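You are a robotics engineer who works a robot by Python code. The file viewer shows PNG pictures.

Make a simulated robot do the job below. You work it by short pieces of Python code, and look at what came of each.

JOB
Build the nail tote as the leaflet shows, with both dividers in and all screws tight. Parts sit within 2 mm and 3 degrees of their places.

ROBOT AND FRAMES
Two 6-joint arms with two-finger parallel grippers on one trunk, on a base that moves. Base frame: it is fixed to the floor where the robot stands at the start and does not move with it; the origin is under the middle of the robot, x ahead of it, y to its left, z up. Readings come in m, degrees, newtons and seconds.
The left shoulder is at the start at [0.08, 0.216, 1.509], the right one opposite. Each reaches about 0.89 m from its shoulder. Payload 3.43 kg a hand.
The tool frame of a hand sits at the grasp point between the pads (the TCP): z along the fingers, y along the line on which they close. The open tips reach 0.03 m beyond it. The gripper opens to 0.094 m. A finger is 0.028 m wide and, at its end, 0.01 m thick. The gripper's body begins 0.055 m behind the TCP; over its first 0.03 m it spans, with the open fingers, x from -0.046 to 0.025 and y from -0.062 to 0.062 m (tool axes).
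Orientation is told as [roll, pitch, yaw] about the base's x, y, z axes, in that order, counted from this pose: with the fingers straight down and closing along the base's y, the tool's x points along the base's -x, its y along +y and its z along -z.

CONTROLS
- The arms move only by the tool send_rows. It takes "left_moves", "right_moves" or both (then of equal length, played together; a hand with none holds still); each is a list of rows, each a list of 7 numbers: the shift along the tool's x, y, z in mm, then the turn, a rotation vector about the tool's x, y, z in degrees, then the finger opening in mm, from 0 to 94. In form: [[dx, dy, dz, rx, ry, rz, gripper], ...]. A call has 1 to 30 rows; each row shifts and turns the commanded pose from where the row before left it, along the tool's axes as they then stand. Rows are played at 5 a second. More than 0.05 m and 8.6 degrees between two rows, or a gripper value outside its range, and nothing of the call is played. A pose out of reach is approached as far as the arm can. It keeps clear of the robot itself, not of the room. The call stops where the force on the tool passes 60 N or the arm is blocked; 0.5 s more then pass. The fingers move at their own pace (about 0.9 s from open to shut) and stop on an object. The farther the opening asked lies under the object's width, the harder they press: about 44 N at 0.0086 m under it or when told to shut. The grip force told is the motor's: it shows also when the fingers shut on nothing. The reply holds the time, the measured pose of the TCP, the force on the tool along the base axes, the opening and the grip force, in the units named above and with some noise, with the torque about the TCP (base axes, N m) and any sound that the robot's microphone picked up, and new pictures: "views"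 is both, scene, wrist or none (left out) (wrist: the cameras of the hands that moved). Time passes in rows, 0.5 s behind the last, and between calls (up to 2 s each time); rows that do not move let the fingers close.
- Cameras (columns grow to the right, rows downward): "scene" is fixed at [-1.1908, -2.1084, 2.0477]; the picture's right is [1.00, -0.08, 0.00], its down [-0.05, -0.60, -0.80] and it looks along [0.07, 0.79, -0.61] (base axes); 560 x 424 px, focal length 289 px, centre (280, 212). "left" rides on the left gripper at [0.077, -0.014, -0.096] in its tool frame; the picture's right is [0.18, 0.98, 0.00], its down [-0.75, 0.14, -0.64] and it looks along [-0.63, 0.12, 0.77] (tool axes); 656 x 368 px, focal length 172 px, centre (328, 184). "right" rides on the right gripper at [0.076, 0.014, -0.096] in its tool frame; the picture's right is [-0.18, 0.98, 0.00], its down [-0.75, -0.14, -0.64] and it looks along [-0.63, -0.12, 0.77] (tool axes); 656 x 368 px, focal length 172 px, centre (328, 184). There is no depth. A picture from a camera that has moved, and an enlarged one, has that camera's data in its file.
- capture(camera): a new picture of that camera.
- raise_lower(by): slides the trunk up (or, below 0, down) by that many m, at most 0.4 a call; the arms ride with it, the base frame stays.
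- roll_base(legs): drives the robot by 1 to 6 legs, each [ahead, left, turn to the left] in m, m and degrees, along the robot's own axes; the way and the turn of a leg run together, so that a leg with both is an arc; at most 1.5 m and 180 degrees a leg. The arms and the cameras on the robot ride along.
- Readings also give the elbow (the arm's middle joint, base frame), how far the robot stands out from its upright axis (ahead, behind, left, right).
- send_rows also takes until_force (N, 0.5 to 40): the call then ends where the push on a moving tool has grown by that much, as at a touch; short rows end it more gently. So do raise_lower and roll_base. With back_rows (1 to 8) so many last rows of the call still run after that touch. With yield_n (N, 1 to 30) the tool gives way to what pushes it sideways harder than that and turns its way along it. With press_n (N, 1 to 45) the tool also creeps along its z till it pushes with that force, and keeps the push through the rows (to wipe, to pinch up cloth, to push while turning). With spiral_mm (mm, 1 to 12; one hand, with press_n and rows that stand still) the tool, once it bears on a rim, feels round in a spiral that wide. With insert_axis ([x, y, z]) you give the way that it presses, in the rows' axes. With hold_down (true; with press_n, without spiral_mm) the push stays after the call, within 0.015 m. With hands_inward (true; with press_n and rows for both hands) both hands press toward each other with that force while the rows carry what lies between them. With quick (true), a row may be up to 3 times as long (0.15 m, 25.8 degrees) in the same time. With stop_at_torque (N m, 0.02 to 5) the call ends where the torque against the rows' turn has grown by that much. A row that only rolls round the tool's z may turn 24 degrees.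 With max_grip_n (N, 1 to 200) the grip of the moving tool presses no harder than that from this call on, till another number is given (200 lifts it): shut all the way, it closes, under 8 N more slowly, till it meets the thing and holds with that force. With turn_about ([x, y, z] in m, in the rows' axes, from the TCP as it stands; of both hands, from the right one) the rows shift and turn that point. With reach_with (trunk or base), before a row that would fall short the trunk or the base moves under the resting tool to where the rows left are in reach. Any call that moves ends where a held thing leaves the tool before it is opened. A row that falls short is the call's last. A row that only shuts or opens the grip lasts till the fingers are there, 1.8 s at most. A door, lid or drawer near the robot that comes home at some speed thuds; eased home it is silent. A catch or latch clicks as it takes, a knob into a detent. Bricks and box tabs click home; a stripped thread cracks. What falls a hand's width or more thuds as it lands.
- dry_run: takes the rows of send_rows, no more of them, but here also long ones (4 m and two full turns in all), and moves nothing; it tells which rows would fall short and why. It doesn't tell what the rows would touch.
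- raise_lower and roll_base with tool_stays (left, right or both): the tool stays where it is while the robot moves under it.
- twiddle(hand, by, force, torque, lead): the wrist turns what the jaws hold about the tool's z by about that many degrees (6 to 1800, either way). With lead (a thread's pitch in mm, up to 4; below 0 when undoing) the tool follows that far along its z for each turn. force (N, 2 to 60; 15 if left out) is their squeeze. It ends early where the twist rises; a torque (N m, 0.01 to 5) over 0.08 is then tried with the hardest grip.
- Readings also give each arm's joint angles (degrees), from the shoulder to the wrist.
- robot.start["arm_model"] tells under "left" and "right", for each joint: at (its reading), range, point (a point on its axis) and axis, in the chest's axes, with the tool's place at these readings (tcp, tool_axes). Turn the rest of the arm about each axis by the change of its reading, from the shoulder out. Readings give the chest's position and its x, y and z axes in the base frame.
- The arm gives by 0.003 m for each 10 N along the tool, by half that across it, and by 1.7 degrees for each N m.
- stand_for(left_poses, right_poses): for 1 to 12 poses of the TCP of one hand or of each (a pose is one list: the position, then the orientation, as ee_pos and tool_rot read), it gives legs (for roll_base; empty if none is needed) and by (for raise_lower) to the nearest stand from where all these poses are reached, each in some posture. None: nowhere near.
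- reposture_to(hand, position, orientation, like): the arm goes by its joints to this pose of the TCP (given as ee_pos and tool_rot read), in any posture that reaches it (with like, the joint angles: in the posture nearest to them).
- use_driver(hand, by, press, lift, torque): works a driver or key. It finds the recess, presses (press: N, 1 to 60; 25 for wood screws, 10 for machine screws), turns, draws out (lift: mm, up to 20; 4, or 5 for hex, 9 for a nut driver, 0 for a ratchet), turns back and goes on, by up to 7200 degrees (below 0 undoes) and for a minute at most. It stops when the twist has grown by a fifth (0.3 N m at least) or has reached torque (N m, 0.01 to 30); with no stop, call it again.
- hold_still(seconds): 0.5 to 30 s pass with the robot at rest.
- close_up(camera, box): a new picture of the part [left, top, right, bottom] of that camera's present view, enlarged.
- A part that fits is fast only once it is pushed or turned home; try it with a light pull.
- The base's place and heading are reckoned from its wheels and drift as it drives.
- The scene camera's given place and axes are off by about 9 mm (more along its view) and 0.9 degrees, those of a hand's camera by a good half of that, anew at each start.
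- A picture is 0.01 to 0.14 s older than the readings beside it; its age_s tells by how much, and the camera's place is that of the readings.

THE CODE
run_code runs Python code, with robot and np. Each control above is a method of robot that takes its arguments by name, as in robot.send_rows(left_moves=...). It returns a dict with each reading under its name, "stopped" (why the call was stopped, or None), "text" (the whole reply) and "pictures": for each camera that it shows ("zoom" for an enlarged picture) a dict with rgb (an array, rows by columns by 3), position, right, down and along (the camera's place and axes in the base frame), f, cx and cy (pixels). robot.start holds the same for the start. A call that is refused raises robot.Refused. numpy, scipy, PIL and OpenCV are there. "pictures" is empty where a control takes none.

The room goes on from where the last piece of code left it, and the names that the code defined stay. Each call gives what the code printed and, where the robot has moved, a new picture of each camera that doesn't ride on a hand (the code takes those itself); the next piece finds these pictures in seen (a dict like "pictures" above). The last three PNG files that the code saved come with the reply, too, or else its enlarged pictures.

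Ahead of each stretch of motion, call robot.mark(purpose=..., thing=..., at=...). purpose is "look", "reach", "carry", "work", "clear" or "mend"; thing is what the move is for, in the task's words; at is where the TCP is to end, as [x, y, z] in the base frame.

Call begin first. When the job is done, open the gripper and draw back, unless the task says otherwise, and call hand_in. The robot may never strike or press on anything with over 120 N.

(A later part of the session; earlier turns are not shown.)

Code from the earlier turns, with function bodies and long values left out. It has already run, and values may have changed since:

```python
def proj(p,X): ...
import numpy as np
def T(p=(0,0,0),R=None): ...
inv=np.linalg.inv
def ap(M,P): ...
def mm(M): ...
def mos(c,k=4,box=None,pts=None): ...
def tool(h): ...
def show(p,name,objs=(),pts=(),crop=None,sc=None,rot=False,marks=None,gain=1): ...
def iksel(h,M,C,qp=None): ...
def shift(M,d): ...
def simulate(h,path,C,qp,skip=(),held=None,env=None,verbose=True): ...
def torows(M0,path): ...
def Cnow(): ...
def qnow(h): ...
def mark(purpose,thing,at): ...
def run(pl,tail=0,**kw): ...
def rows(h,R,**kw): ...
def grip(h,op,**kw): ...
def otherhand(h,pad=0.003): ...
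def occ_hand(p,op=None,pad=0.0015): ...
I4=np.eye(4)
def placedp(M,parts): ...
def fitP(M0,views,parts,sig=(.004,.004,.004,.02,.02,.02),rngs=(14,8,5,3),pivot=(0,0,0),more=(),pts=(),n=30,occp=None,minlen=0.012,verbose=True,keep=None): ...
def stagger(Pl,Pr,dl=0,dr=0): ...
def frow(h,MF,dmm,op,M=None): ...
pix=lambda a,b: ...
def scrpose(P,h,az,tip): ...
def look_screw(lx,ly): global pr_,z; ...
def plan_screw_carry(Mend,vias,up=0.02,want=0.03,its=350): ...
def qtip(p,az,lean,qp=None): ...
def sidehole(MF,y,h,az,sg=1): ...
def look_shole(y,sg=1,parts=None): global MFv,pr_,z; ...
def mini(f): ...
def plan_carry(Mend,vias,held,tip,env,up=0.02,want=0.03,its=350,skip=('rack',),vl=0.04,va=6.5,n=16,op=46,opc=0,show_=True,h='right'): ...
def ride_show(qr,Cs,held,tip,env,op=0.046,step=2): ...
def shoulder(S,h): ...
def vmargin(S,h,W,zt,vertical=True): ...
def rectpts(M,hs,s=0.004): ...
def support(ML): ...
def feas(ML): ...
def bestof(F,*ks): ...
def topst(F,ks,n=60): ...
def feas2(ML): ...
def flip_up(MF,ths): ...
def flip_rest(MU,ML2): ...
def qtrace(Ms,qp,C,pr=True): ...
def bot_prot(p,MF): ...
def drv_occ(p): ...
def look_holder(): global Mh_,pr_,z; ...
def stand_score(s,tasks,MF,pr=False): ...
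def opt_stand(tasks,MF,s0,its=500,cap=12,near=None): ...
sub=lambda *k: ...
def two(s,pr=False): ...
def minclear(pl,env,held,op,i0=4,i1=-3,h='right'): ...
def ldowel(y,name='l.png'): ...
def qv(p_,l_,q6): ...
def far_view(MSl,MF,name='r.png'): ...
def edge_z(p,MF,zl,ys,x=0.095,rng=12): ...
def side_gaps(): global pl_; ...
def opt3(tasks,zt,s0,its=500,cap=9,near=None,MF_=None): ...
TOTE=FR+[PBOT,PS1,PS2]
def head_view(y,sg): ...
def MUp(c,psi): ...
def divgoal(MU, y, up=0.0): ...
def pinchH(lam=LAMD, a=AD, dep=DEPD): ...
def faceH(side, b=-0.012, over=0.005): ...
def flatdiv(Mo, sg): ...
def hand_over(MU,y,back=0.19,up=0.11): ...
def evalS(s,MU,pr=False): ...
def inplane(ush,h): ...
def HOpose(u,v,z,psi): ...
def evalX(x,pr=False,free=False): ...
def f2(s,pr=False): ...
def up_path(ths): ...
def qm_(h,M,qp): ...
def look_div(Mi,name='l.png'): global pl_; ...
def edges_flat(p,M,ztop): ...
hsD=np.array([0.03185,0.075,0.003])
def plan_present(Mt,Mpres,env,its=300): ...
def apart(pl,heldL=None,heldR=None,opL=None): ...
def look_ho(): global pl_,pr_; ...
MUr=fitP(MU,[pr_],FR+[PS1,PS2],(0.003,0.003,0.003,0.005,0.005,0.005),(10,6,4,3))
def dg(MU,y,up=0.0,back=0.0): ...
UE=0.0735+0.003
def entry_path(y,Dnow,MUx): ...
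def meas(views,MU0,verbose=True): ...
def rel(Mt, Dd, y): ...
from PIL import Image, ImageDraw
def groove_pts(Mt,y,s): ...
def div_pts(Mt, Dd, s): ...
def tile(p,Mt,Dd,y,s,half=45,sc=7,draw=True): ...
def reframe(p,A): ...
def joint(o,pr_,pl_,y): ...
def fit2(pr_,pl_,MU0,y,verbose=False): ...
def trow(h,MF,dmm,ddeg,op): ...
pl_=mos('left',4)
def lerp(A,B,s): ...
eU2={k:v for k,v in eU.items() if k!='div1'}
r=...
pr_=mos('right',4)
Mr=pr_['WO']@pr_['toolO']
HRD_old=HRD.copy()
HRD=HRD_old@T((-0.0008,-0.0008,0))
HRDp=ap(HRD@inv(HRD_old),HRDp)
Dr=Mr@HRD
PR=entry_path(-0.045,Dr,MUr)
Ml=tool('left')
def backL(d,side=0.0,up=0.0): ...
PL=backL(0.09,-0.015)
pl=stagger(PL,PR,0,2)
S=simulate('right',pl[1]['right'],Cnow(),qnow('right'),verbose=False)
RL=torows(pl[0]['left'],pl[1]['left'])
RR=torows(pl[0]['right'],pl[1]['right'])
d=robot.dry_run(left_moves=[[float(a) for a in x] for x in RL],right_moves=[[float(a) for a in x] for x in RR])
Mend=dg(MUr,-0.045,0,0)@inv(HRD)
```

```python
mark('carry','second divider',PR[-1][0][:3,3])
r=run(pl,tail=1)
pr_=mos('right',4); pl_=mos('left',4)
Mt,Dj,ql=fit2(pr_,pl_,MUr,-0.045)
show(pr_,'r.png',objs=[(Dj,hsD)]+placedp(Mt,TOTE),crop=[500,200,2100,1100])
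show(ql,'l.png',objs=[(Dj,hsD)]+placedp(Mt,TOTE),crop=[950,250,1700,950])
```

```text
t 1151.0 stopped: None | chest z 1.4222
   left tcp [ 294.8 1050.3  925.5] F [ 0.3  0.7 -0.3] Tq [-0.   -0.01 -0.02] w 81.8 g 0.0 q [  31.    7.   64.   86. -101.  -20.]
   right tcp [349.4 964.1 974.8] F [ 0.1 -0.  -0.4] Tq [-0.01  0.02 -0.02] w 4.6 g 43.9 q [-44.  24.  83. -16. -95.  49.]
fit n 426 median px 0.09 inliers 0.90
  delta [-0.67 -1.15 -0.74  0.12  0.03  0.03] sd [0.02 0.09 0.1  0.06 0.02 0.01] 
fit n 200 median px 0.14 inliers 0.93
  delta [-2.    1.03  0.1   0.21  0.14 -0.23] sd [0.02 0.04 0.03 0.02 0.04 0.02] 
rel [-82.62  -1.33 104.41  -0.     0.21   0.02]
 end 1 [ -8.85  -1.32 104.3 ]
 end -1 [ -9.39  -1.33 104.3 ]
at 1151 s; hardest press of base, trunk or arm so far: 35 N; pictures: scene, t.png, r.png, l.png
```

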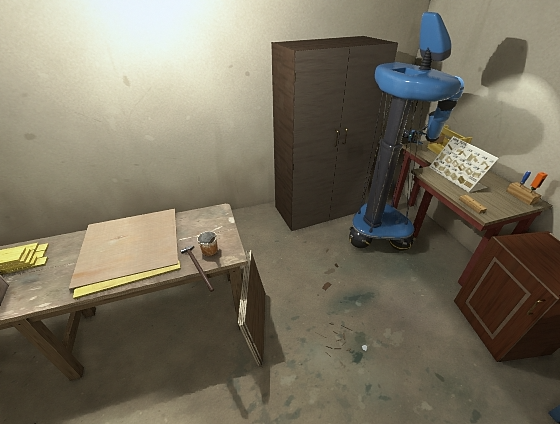

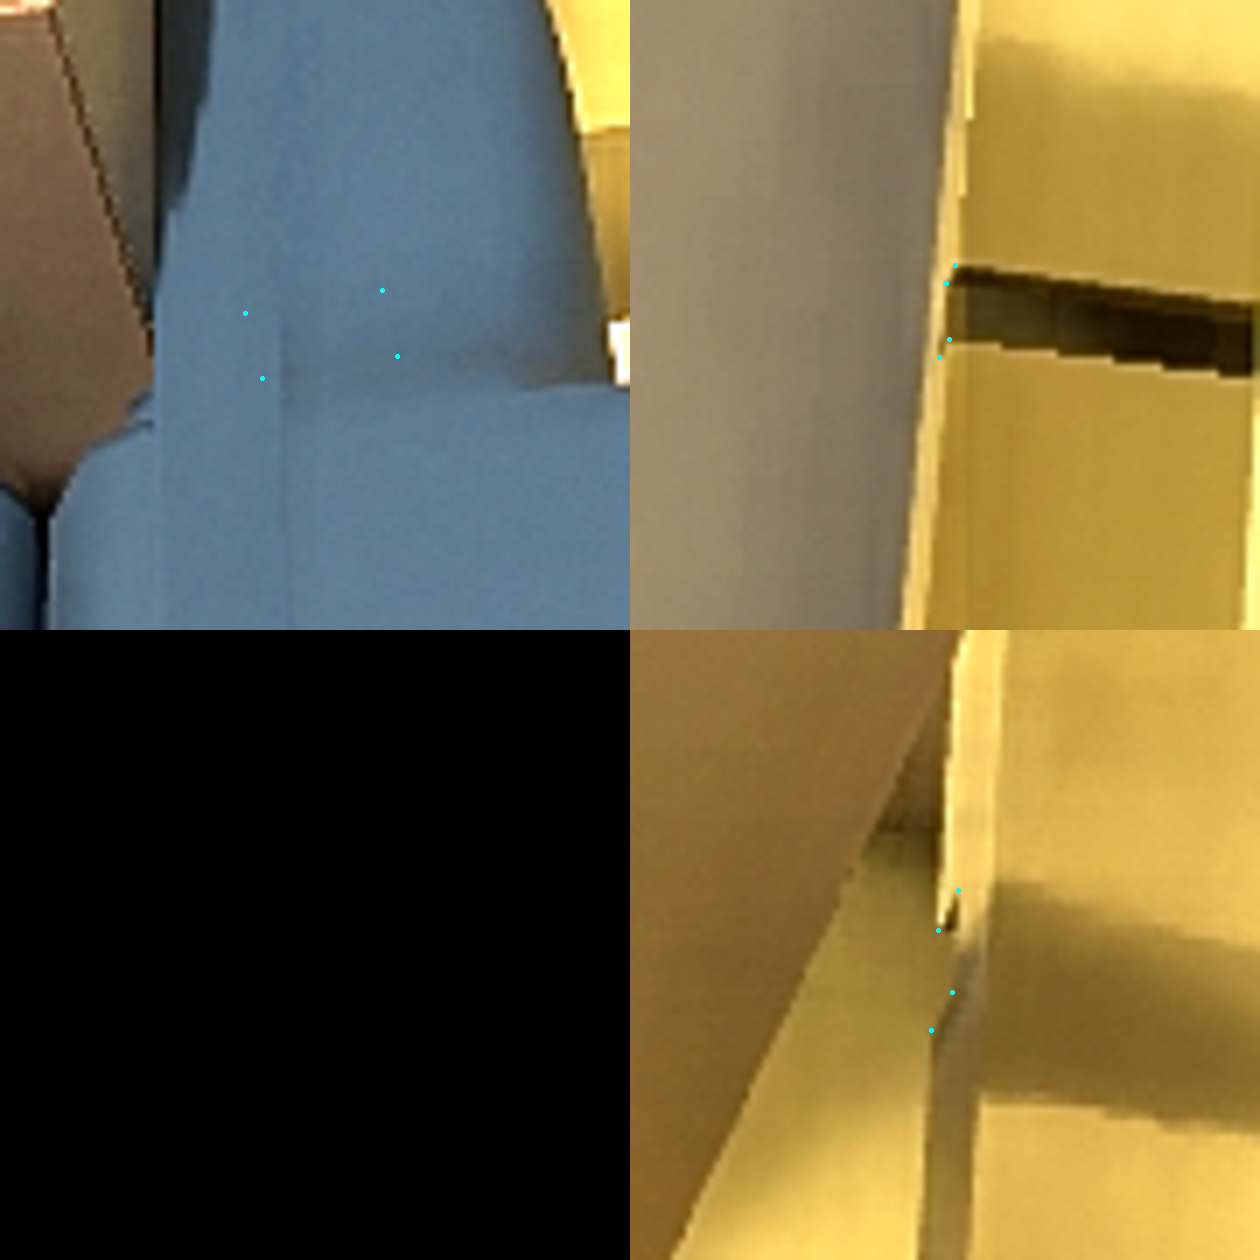

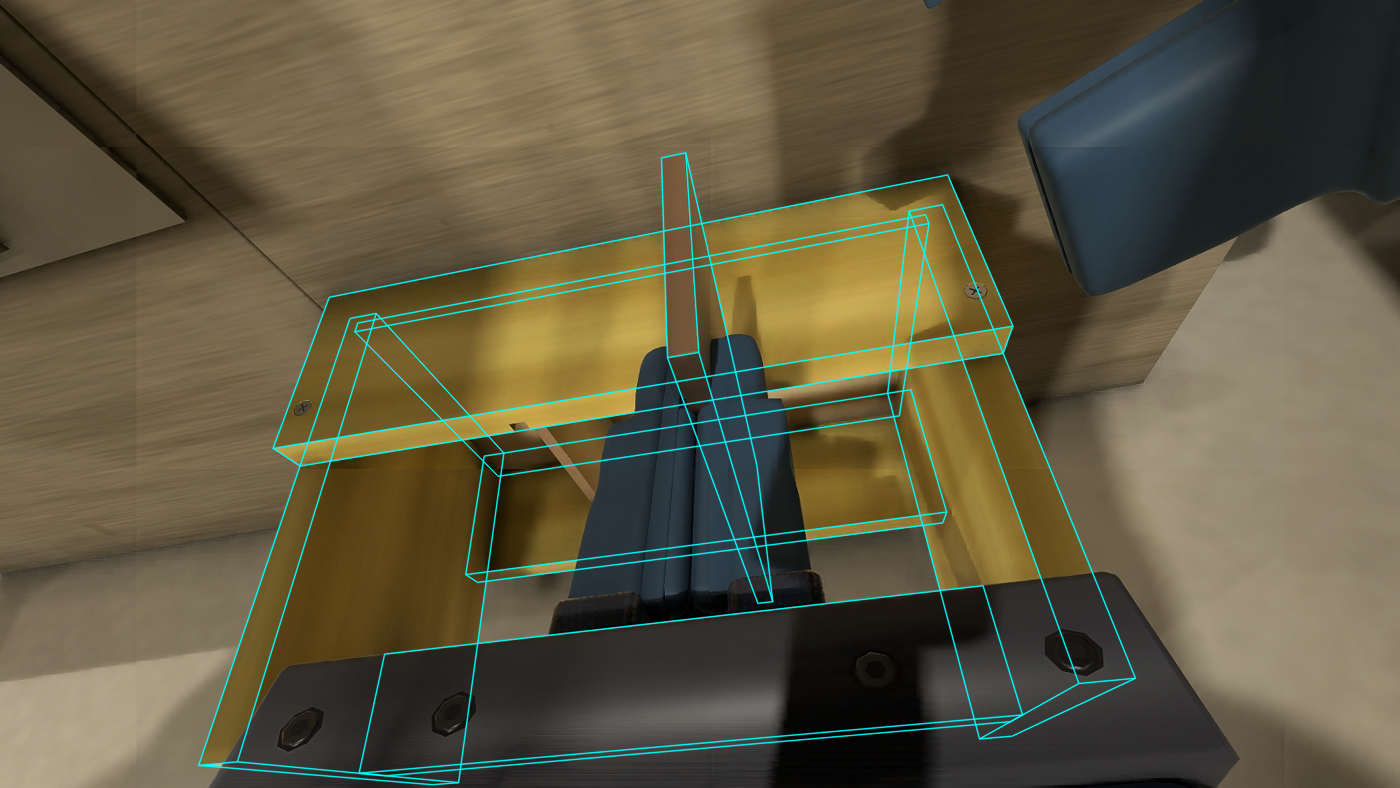

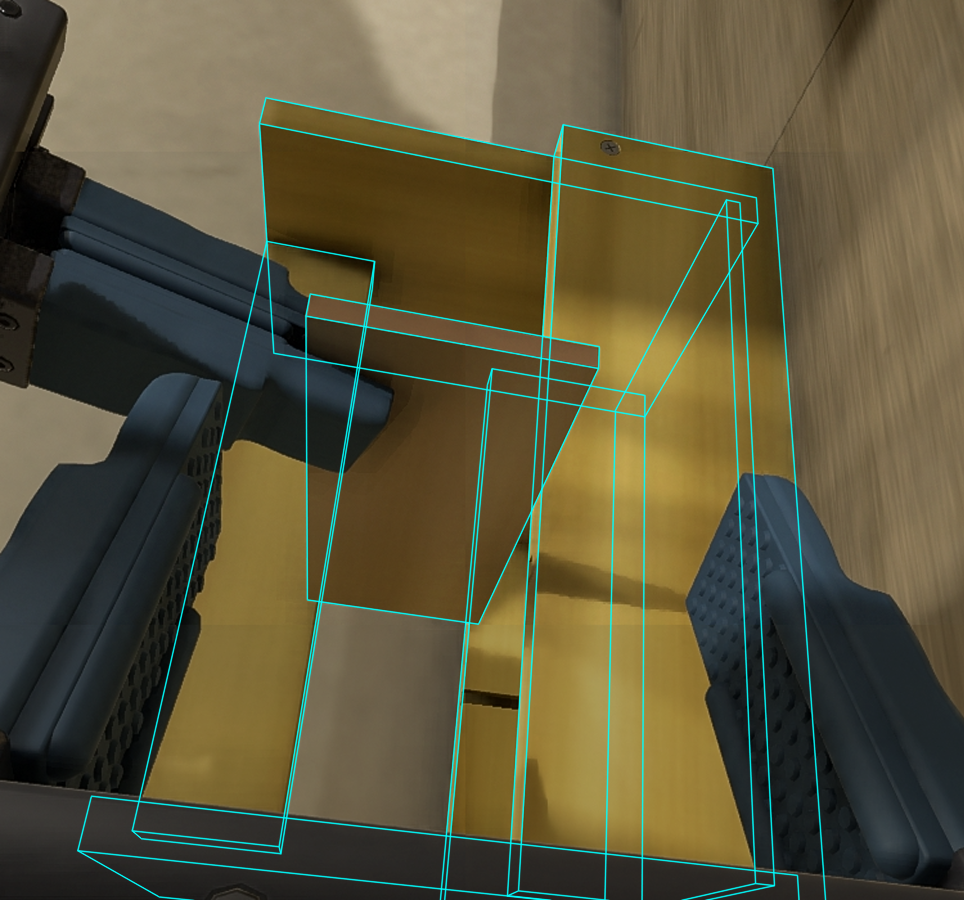

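```python
mark('carry','second divider',(dg(Mt,-0.045,UE,0)@inv(HRD))[:3,3])
R=[frow('right',Mt,[3.2,0.7,-3],0),frow('right',Mt,[3.0,0.7,-5],0),frow('right',Mt,[0,0,-6],0)]+[frow('right',Mt,[0,0,-15],0)]*5+[frow('right',Mt,[0,0,-10.8],0),frow('right',Mt,[0,0,-4.5],0),[0,0,0,0,0,0,0]]
r=rows('right',R,until_force=3)
pr_=mos('right',4); pl_=mos('left',4)
Mt,Dj,ql=fit2(pr_,pl_,MUr,-0.045)
show(ql,'l.png',objs=[(Dj,hsD)]+placedp(Mt,TOTE),crop=[950,250,1700,950])
```

```text
t 1155.9 stopped: None | chest z 1.4222
   right tcp [453.3 956.6 968.7] F [-0.4  0.2 -0.5] Tq [ 0.03  0.05 -0.01] w 4.6 g 44.6 q [-35.  37.  61. -14. -83.  44.]
fit n 635 median px 0.14 inliers 0.83
  delta [-0.67 -1.08 -0.9   0.16  0.02  0.03] sd [0.02 0.08 0.07 0.04 0.01 0.01] 
fit n 201 median px 0.16 inliers 0.95
  delta [-2.11  1.24  0.11  0.21  0.12 -0.24] sd [0.03 0.05 0.03 0.03 0.04 0.03] 
rel [-76.29   1.21   0.77   0.01   0.2   -0.02]
 end 1 [-2.53  1.19  0.65]
 end -1 [-3.05  1.21  0.66]
at 1156 s; hardest press of base, trunk or arm so far: 35 N; pictures: scene, t.png, l.png
```

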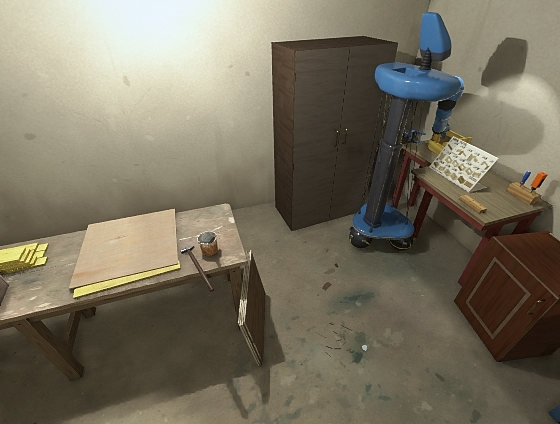

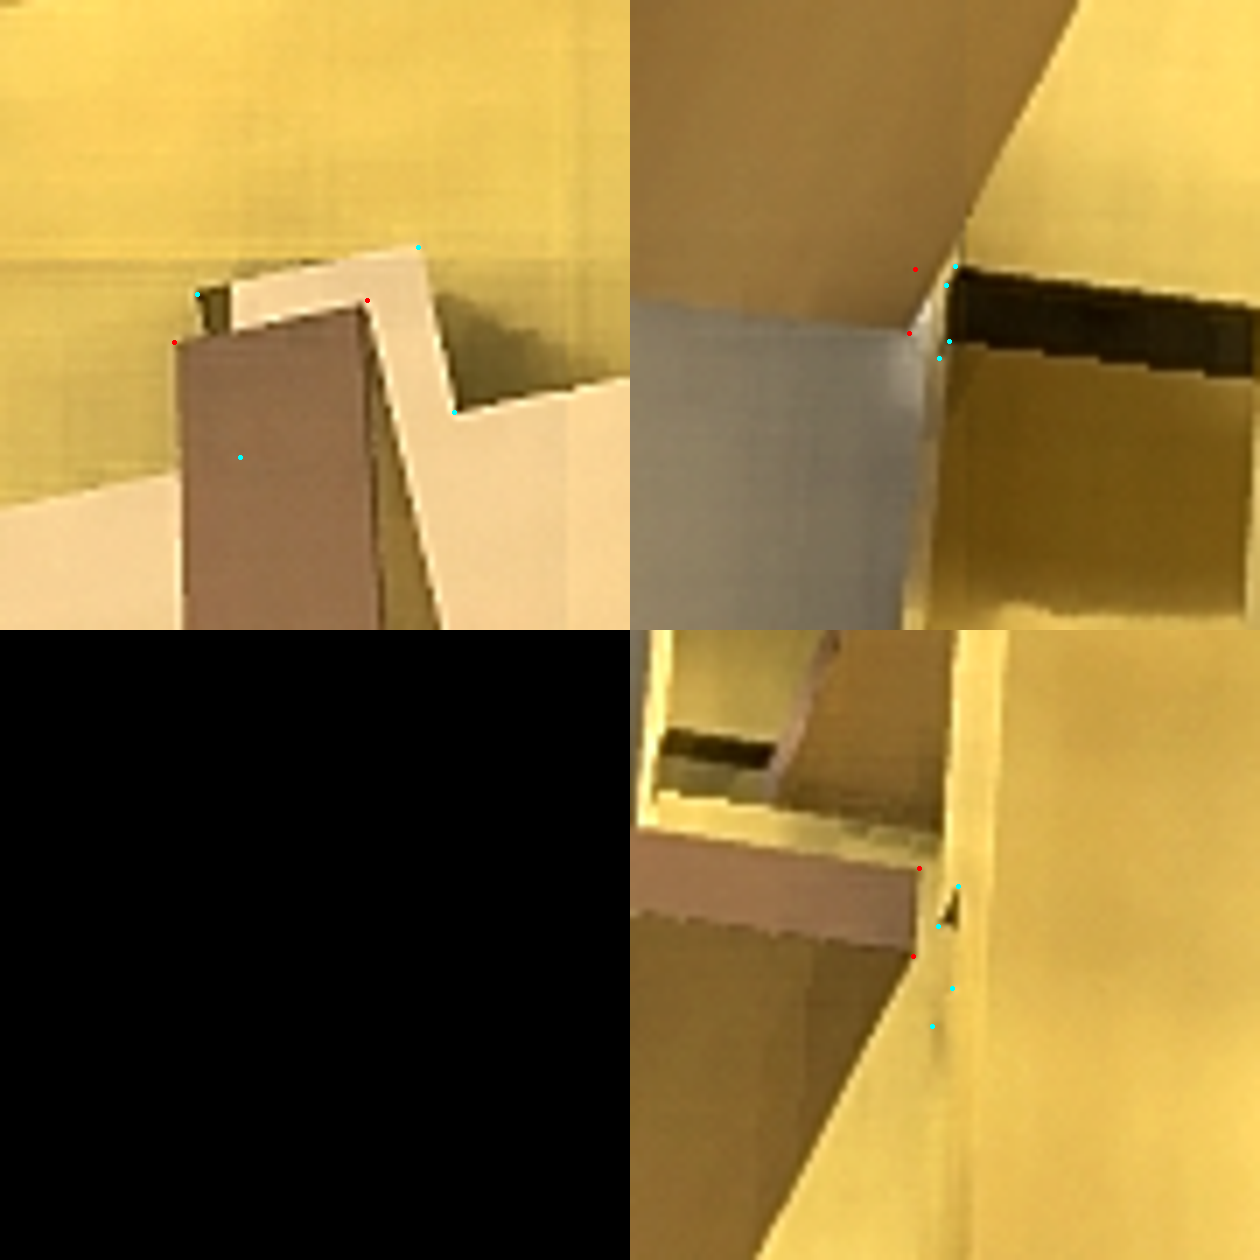

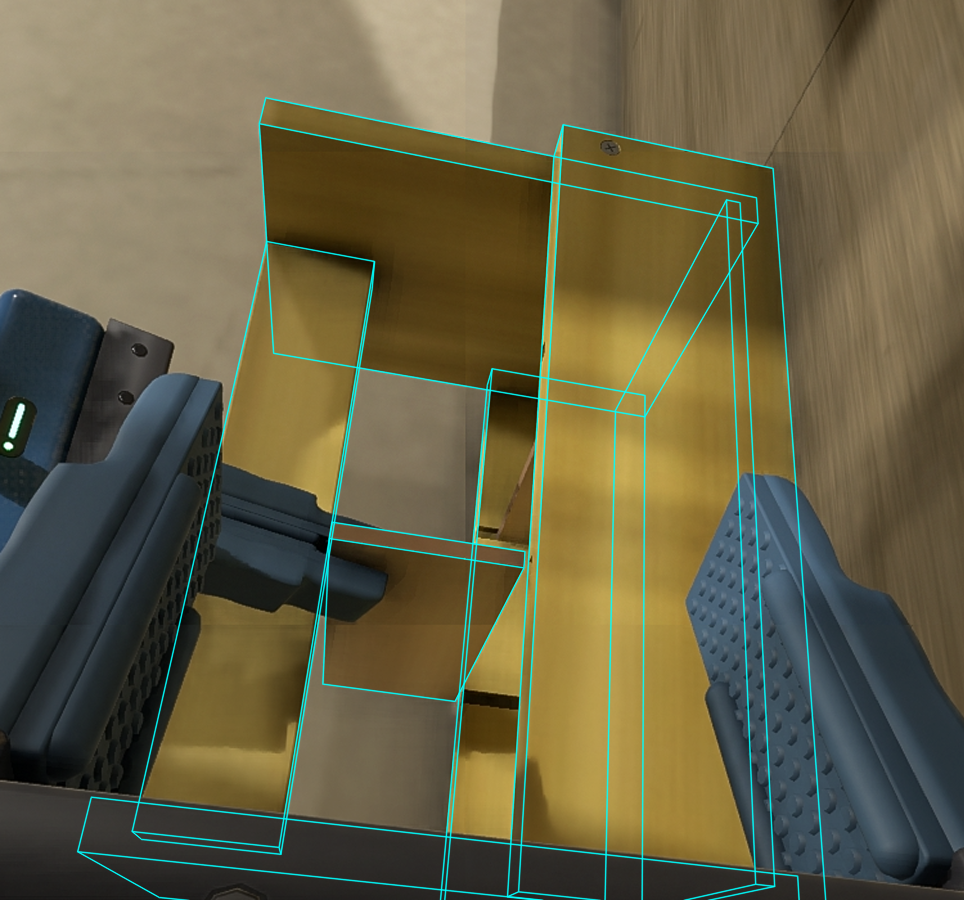

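```python
R=[trow('right',Mt,[0.4,-1.2,-0.65],[0,0,0],0),trow('right',Mt,[0.9,0,0],[0,0,0],0)]
r=rows('right',R,until_force=3)
pr_=mos('right',4); pl_=mos('left',4)
Mt,Dj,ql=fit2(pr_,pl_,MUr,-0.045)
```

```text
t 1156.7 stopped: None | chest z 1.4222
   right tcp [456.8 958.4 967.6] F [-0.5  0.2  0.2] Tq [-0.02  0.08  0.05] w 4.6 g 43.7 q [-35.  37.  61. -14. -83.  44.]
fit n 637 median px 0.14 inliers 0.84
  delta [-0.68 -1.06 -0.83  0.15  0.02  0.03] sd [0.02 0.08 0.07 0.04 0.01 0.01] 
fit n 202 median px 0.15 inliers 0.94
  delta [-2.    1.16  0.12  0.2   0.13 -0.22] sd [0.03 0.05 0.03 0.03 0.04 0.03] 
rel [-75.49  -0.2   -0.54   0.     0.2   -0.01]
 end 1 [-1.72 -0.21 -0.65]
 end -1 [-2.25 -0.2  -0.65]
at 1157 s; hardest press of base, trunk or arm so far: 35 N; pictures: scene, t.png
```

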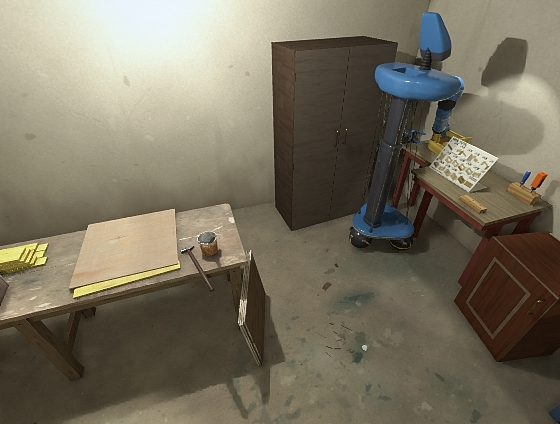

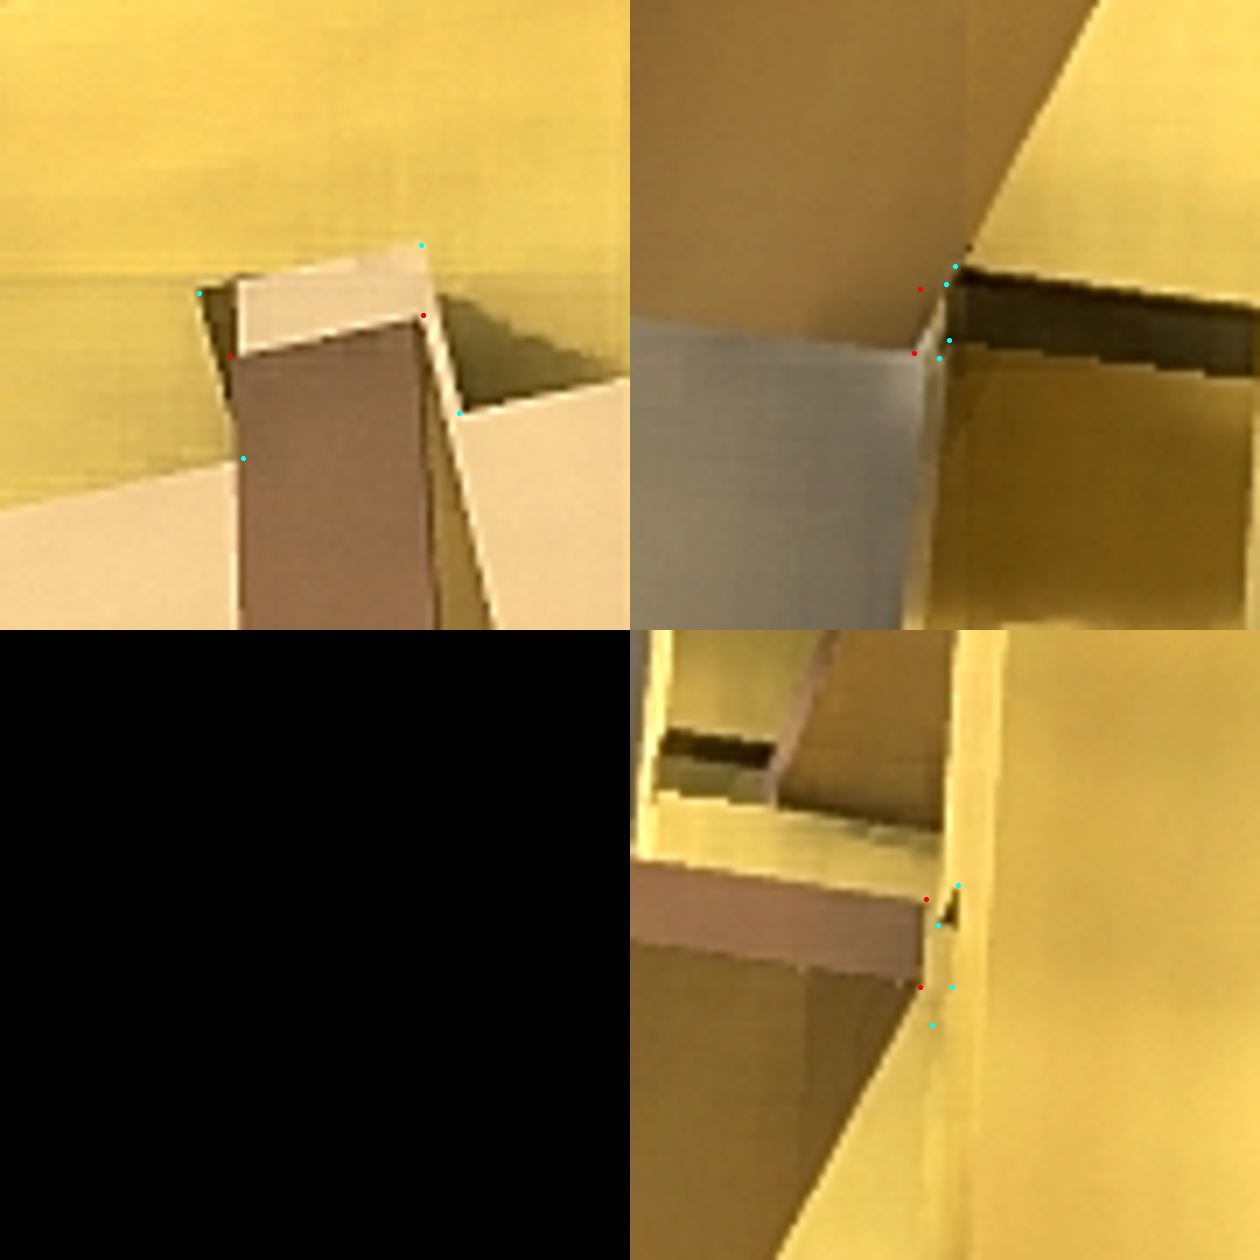

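```python
mark('carry','second divider',(dg(Mt,-0.045,0,0)@inv(HRD))[:3,3])
R=[trow('right',Mt,[0.4,0.15,0.65],[0,0,0],0),trow('right',Mt,[0.8,0,0],[0,0,0],0)]+[trow('right',Mt,[1.3,0,0],[0,0,0],0)]*4+[trow('right',Mt,[2.5,0,0],[0,0,0],0)]*2
r=rows('right',R,until_force=3)
pr_=mos('right',4); pl_=mos('left',4)
Mt,Dj,ql=fit2(pr_,pl_,MUr,-0.045)
```

```text
t 1158.7 stopped: None | chest z 1.4222
   right tcp [455.  958.8 956. ] F [ 0.1 -0.3 -0.5] Tq [-0.05 -0.03 -0.03] w 4.6 g 44.5 q [-35.  37.  59. -14. -81.  44.]
fit n 627 median px 0.13 inliers 0.85
  delta [-0.61 -0.98 -0.96  0.17  0.02  0.03] sd [0.02 0.08 0.07 0.04 0.01 0.01] 
fit n 162 median px 0.16 inliers 0.94
  delta [-2.02  1.25  0.12  0.2   0.16 -0.2 ] sd [0.04 0.09 0.04 0.03 0.04 0.04] 
rel [-64.01  -0.46   0.3    0.02   0.21   0.06]
 end 1 [ 9.77 -0.46  0.18]
 end -1 [ 9.22 -0.39  0.18]
at 1159 s; hardest press of base, trunk or arm so far: 35 N; pictures: scene, t.png
```

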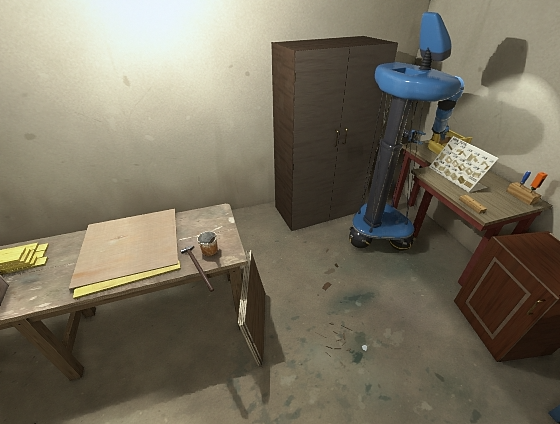

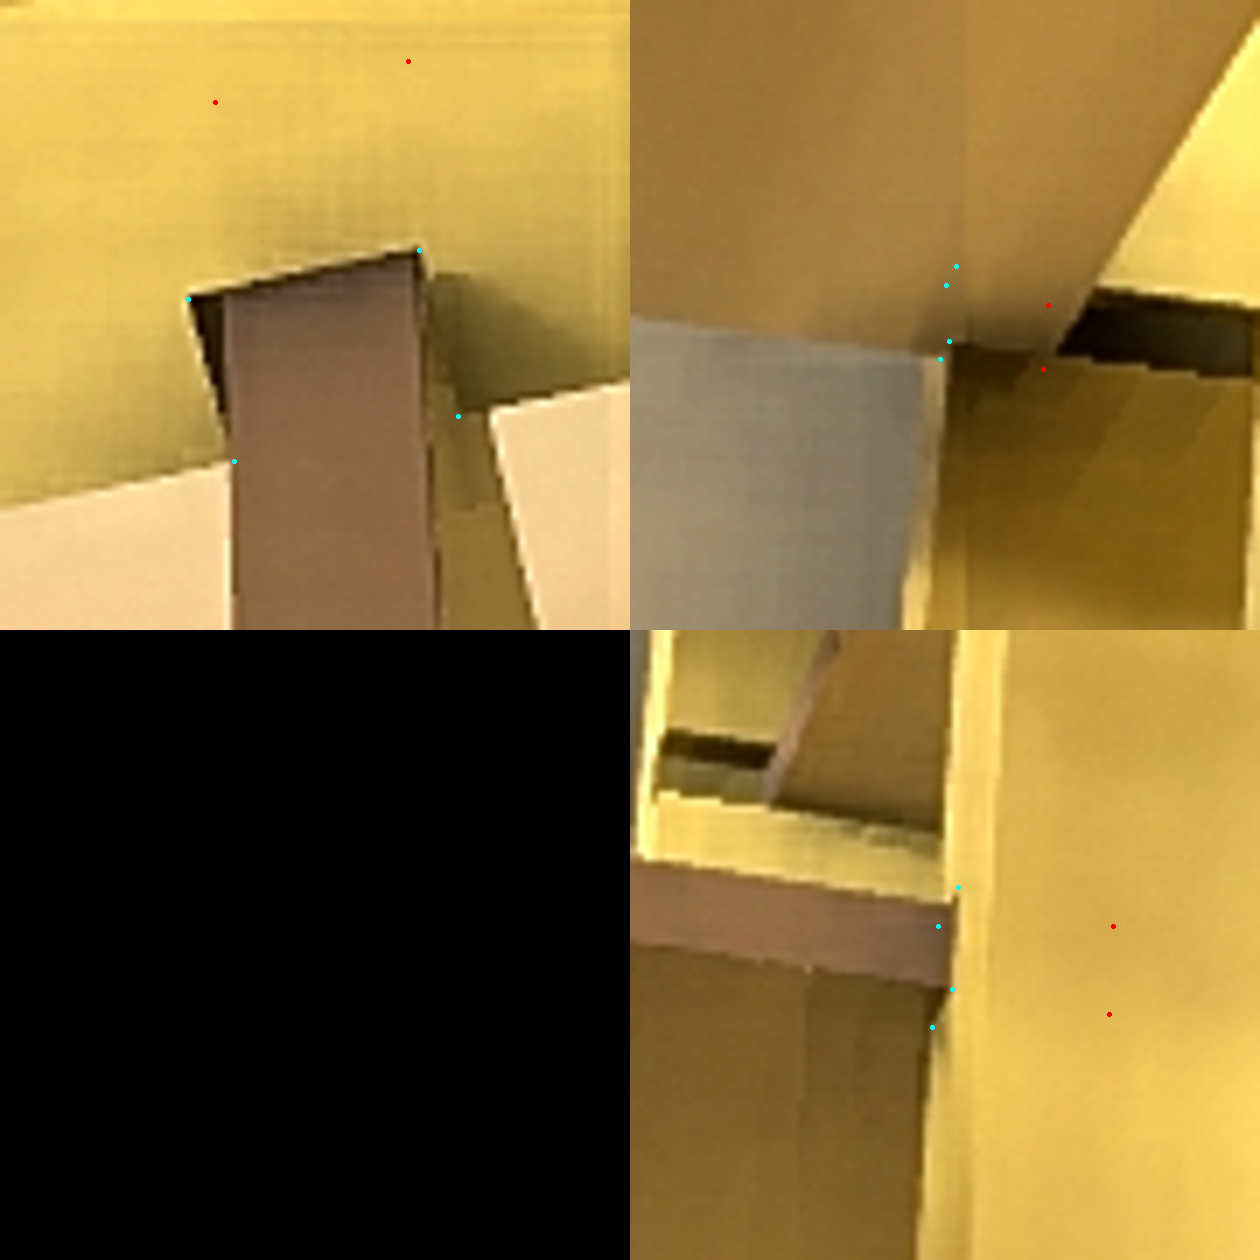

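```python
R=[trow('right',Mt,[5,0.4,-0.1],[0,0,0],0)]+[trow('right',Mt,[5,0,0],[0,0,0],0)]*11+[trow('right',Mt,[1.5,0,0],[0,0,0],0)]*6
r=rows('right',R,until_force=5)
pr_=mos('right',4); pl_=mos('left',4)
show(pr_,'r.png',crop=[300,0,2100,1100]); show(pl_,'l.png',crop=[950,250,1700,950])
```

```text
t 1163.0 stopped: stopped in row 18 (right hand): the force on the tool changed by as much as was asked; the commanded pose now lies on the row's line, as far along as the tool got | chest z 1.4215
   right tcp [455.6 958.3 892.1] F [-1.4 -0.7  0.5] Tq [-0.03  0.06 -0.05] w 4.6 g 44.0 q [-35.  40.  42. -15. -68.  48.]
   > stopped in row 18 (right hand): the force on the tool changed by as much as was asked; the commanded pose now lies on the row's line, as far along as the tool got
at 1163 s; hardest press of base, trunk or arm so far: 35 N; pictures: scene, r.png, l.png
```

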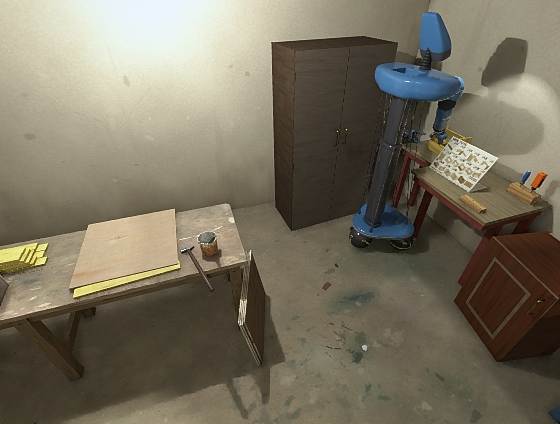

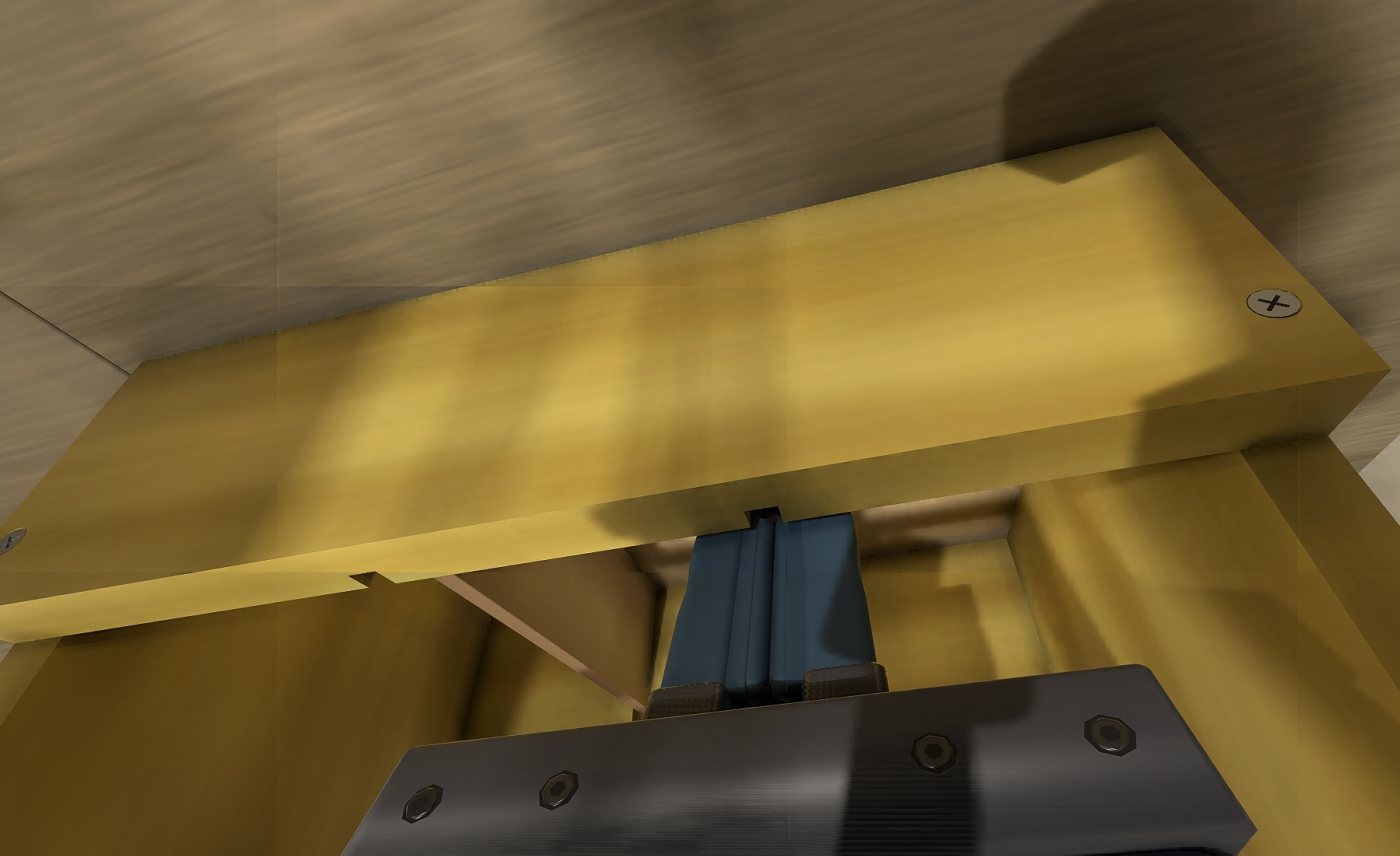

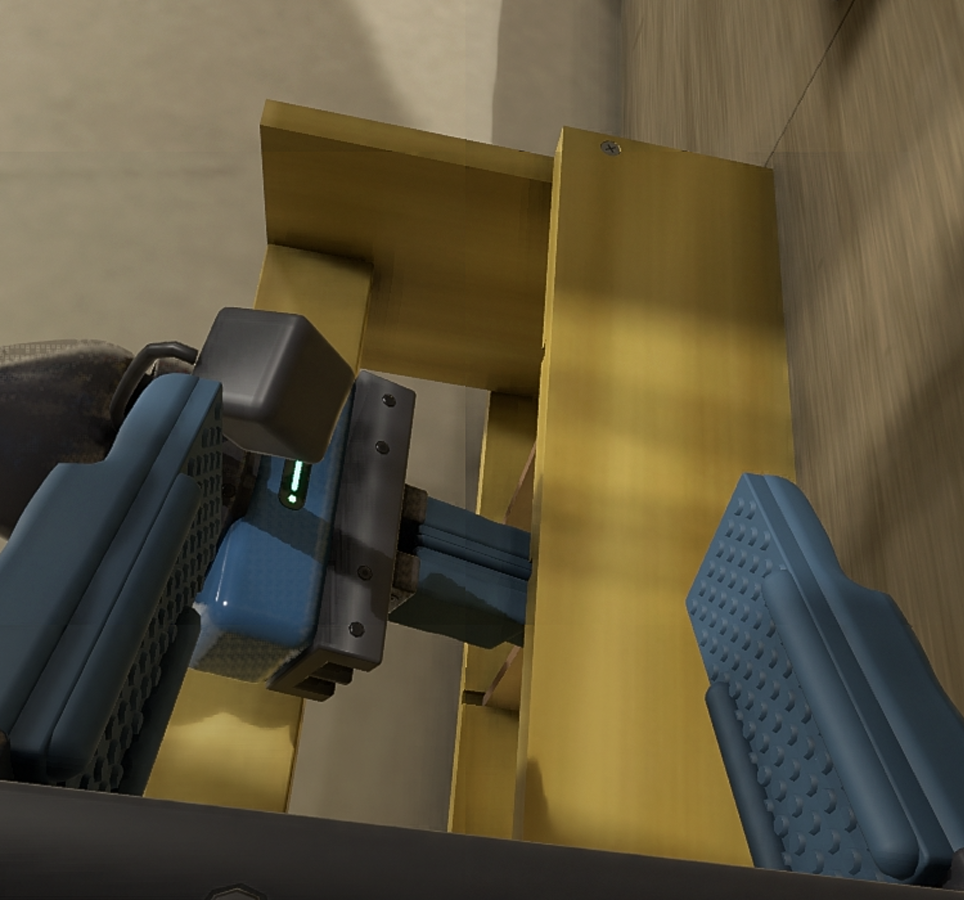

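```python
M0=tool('right'); out=MUr[:3,2]; ya=MUr[:3,1]
PR=[(shift(M0,np.array([0,0,dz])+out*do+ya*dy),26) for dz,do,dy in ((0.006,0.001,0),(0.022,0.004,0),(0.045,0.012,0.001),(0.072,0.026,0.01),(0.1,0.043,0.025),(0.122,0.058,0.038),(0.133,0.066,0.044),(0.136,0.068,0.045))]
PR=[(M_,o_) for (M_,_),o_ in zip(PR,(26,26,26,30,45,60,70,70))]
plR=({'right':M0},{'right':PR})
mc=minclear(plR,eU2,None,None,i0=2,i1=None); _=apart(stagger([(tool('left'),82)],PR))
print(np.round(PR[-1][0][:3,3],3),mc)
if mc[0]>0.012 and min(x[0] for x in _)>0.02:
    mark('clear','second divider',PR[-1][0][:3,3])
    r=grip('right',26)
    r=run(plR,tail=1)
    pr_=mos('right',4); pl_=mos('left',4)
    show(pr_,'r.png'); show(pl_,'l.png',crop=[950,250,1700,950])
```

```text
[5, 8, 16, 41, 62, 77, 85, 87] margin 12.7
[31, 30, 36, 56, 84, 93, 92, 92] (0.0923, ('fing', 'fing'))
[0.386 0.916 1.028] (0.0156, 12.694305489350924)
t 1163.7 stopped: None | chest z 1.4216
   right tcp [455.8 958.6 891.7] F [ 0.6  0.9 -0.5] Tq [0.   0.02 0.01] w 25.9 g 0.0 q [-35.  40.  42. -15. -68.  48.]
t 1165.7 stopped: None | chest z 1.4216
   right tcp [ 386.8  915.9 1025.3] F [0.8 0.7 0.2] Tq [-0.    0.03  0.02] w 70.6 g 0.0 q [ -37.   25.   92.  -14. -102.   41.]
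at 1166 s; hardest press of base, trunk or arm so far: 35 N; pictures: scene, r.png, l.png
```

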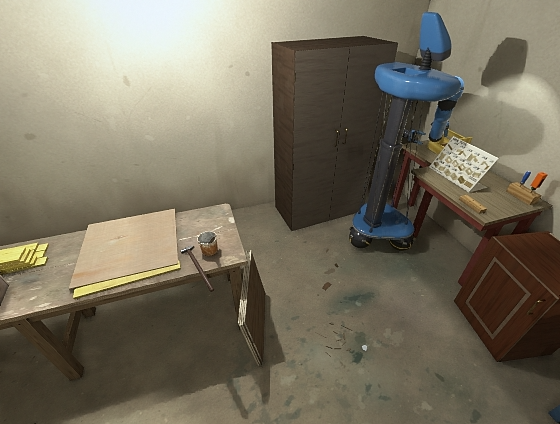

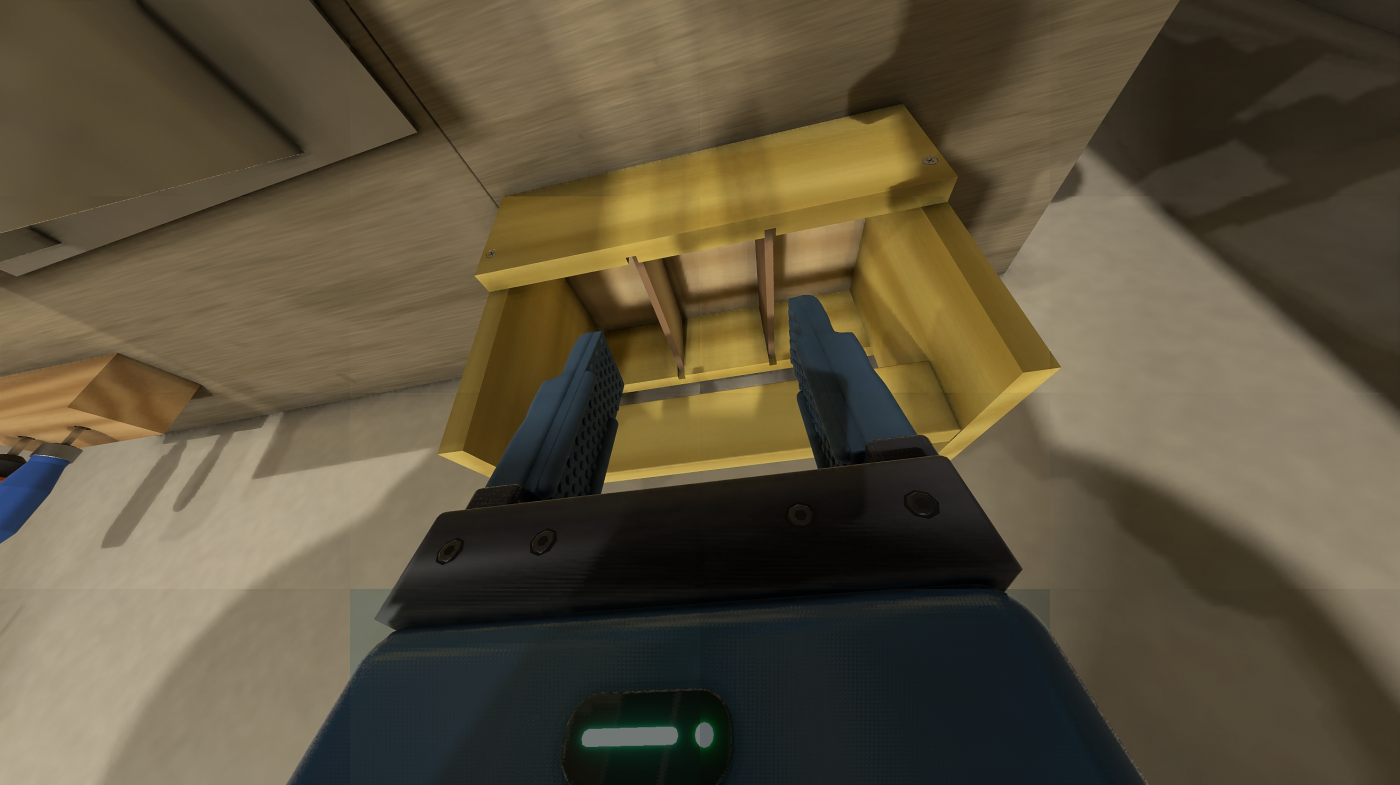

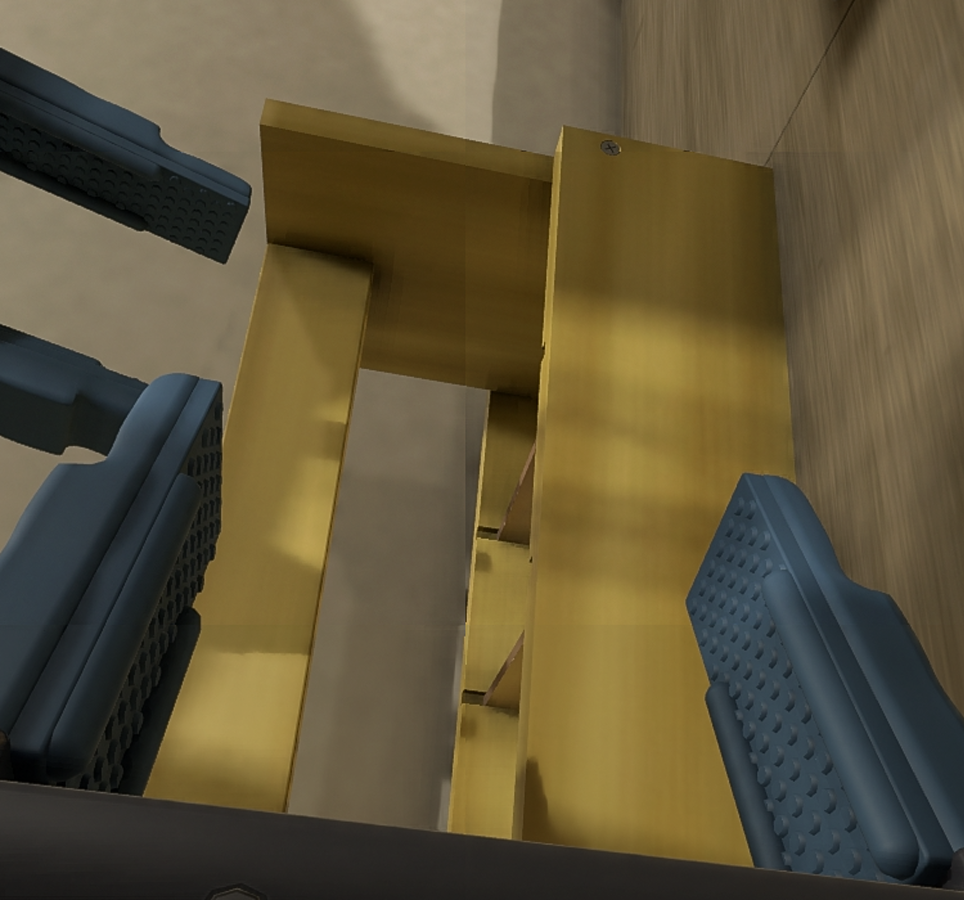

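```python
pr_['occ']=occ_hand(pr_)+otherhand('left'); pl_['occ']=occ_hand(pl_)+otherhand('right')
DD=[(inv(MUr)@dg(MUr,y,0,0),hsD) for y in(0.045,-0.045)]
Mt=fitP(MUr,[pr_],TOTE,sig=(0.002,0.003,0.003,0.01,0.004,0.004),rngs=(10,6,4,3),occp=TOTE+DD)
GE2=[(np.array([0.096,y+a*0.00345,-0.070]),np.array([0.103,y+a*0.00345,-0.070])) for y in(0.045,-0.045) for a in(-1,1)]
Ml_=fitP(MUr,[pl_],TOTE,sig=(0.002,0.003,0.003,0.01,0.004,0.004),rngs=(8,6,4,3),occp=TOTE+DD,more=GE2)
A=Mt@inv(Ml_); ql=reframe(pl_,A); ql['occ']=[(A@M,hs) for M,hs in pl_['occ']]
objs=[]
for y in(0.045,-0.045):
    D0=dg(Mt,y,0,0)
    Dj=fitP(D0,[pr_,ql],[(I4,hsD)],sig=(0.002,0.001,0.001,0.01,0.01,0.01),rngs=(5,4,3,3),minlen=0.004,occp=[(I4,hsD)]+[(inv(D0)@M,hs) for M,hs in placedp(Mt,TOTE)])
    print(y,rel(Mt,Dj,y)); objs.append((Dj,hsD))
show(pr_,'r.png',objs=objs+placedp(Mt,TOTE),crop=[780,150,2030,950])
z=robot.close_up(camera='scene',box=[420,120,510,195])['pictures']['zoom']['rgb']; Image.fromarray(np.asarray(z).astype(np.uint8)).resize((1120,int(1120*z.shape[0]/z.shape[1])),Image.BICUBIC).save('s.png')
import glob; print(sorted(glob.glob('*.png'))[:80])
```

```text
fit n 794 median px 0.08 inliers 0.89
  delta [-0.74  0.48 -1.47 -0.02  0.    0.1 ] sd [0.01 0.02 0.02 0.01 0.01 0.01] 
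fit n 683 median px 0.18 inliers 0.83
  delta [-0.8  -1.09 -0.7   0.07  0.02  0.  ] sd [0.02 0.09 0.08 0.05 0.01 0.01] 
fit n 170 median px 0.23 inliers 0.90
  delta [1.   0.87 0.36 0.01 0.06 0.15] sd [0.07 0.4  0.04 0.05 0.06 0.11] 
0.045 [ 1.   -0.36  0.87  0.01 -0.15  0.06]
fit n 176 median px 0.16 inliers 0.94
  delta [ 1.05 -1.24  0.44 -0.01 -0.03  0.03] sd [0.06 0.56 0.03 0.04 0.05 0.09] 
-0.045 [ 1.05 -0.44 -1.24 -0.01 -0.03 -0.03]
['a.png', 'b.png', 'c.png', 'g0.png', 'g1.png', 'g2.png', 'l.png', 'r.png', 's.png', 't.png']
at 1166 s; hardest press of base, trunk or arm so far: 35 N; pictures: r.png, s.png
```

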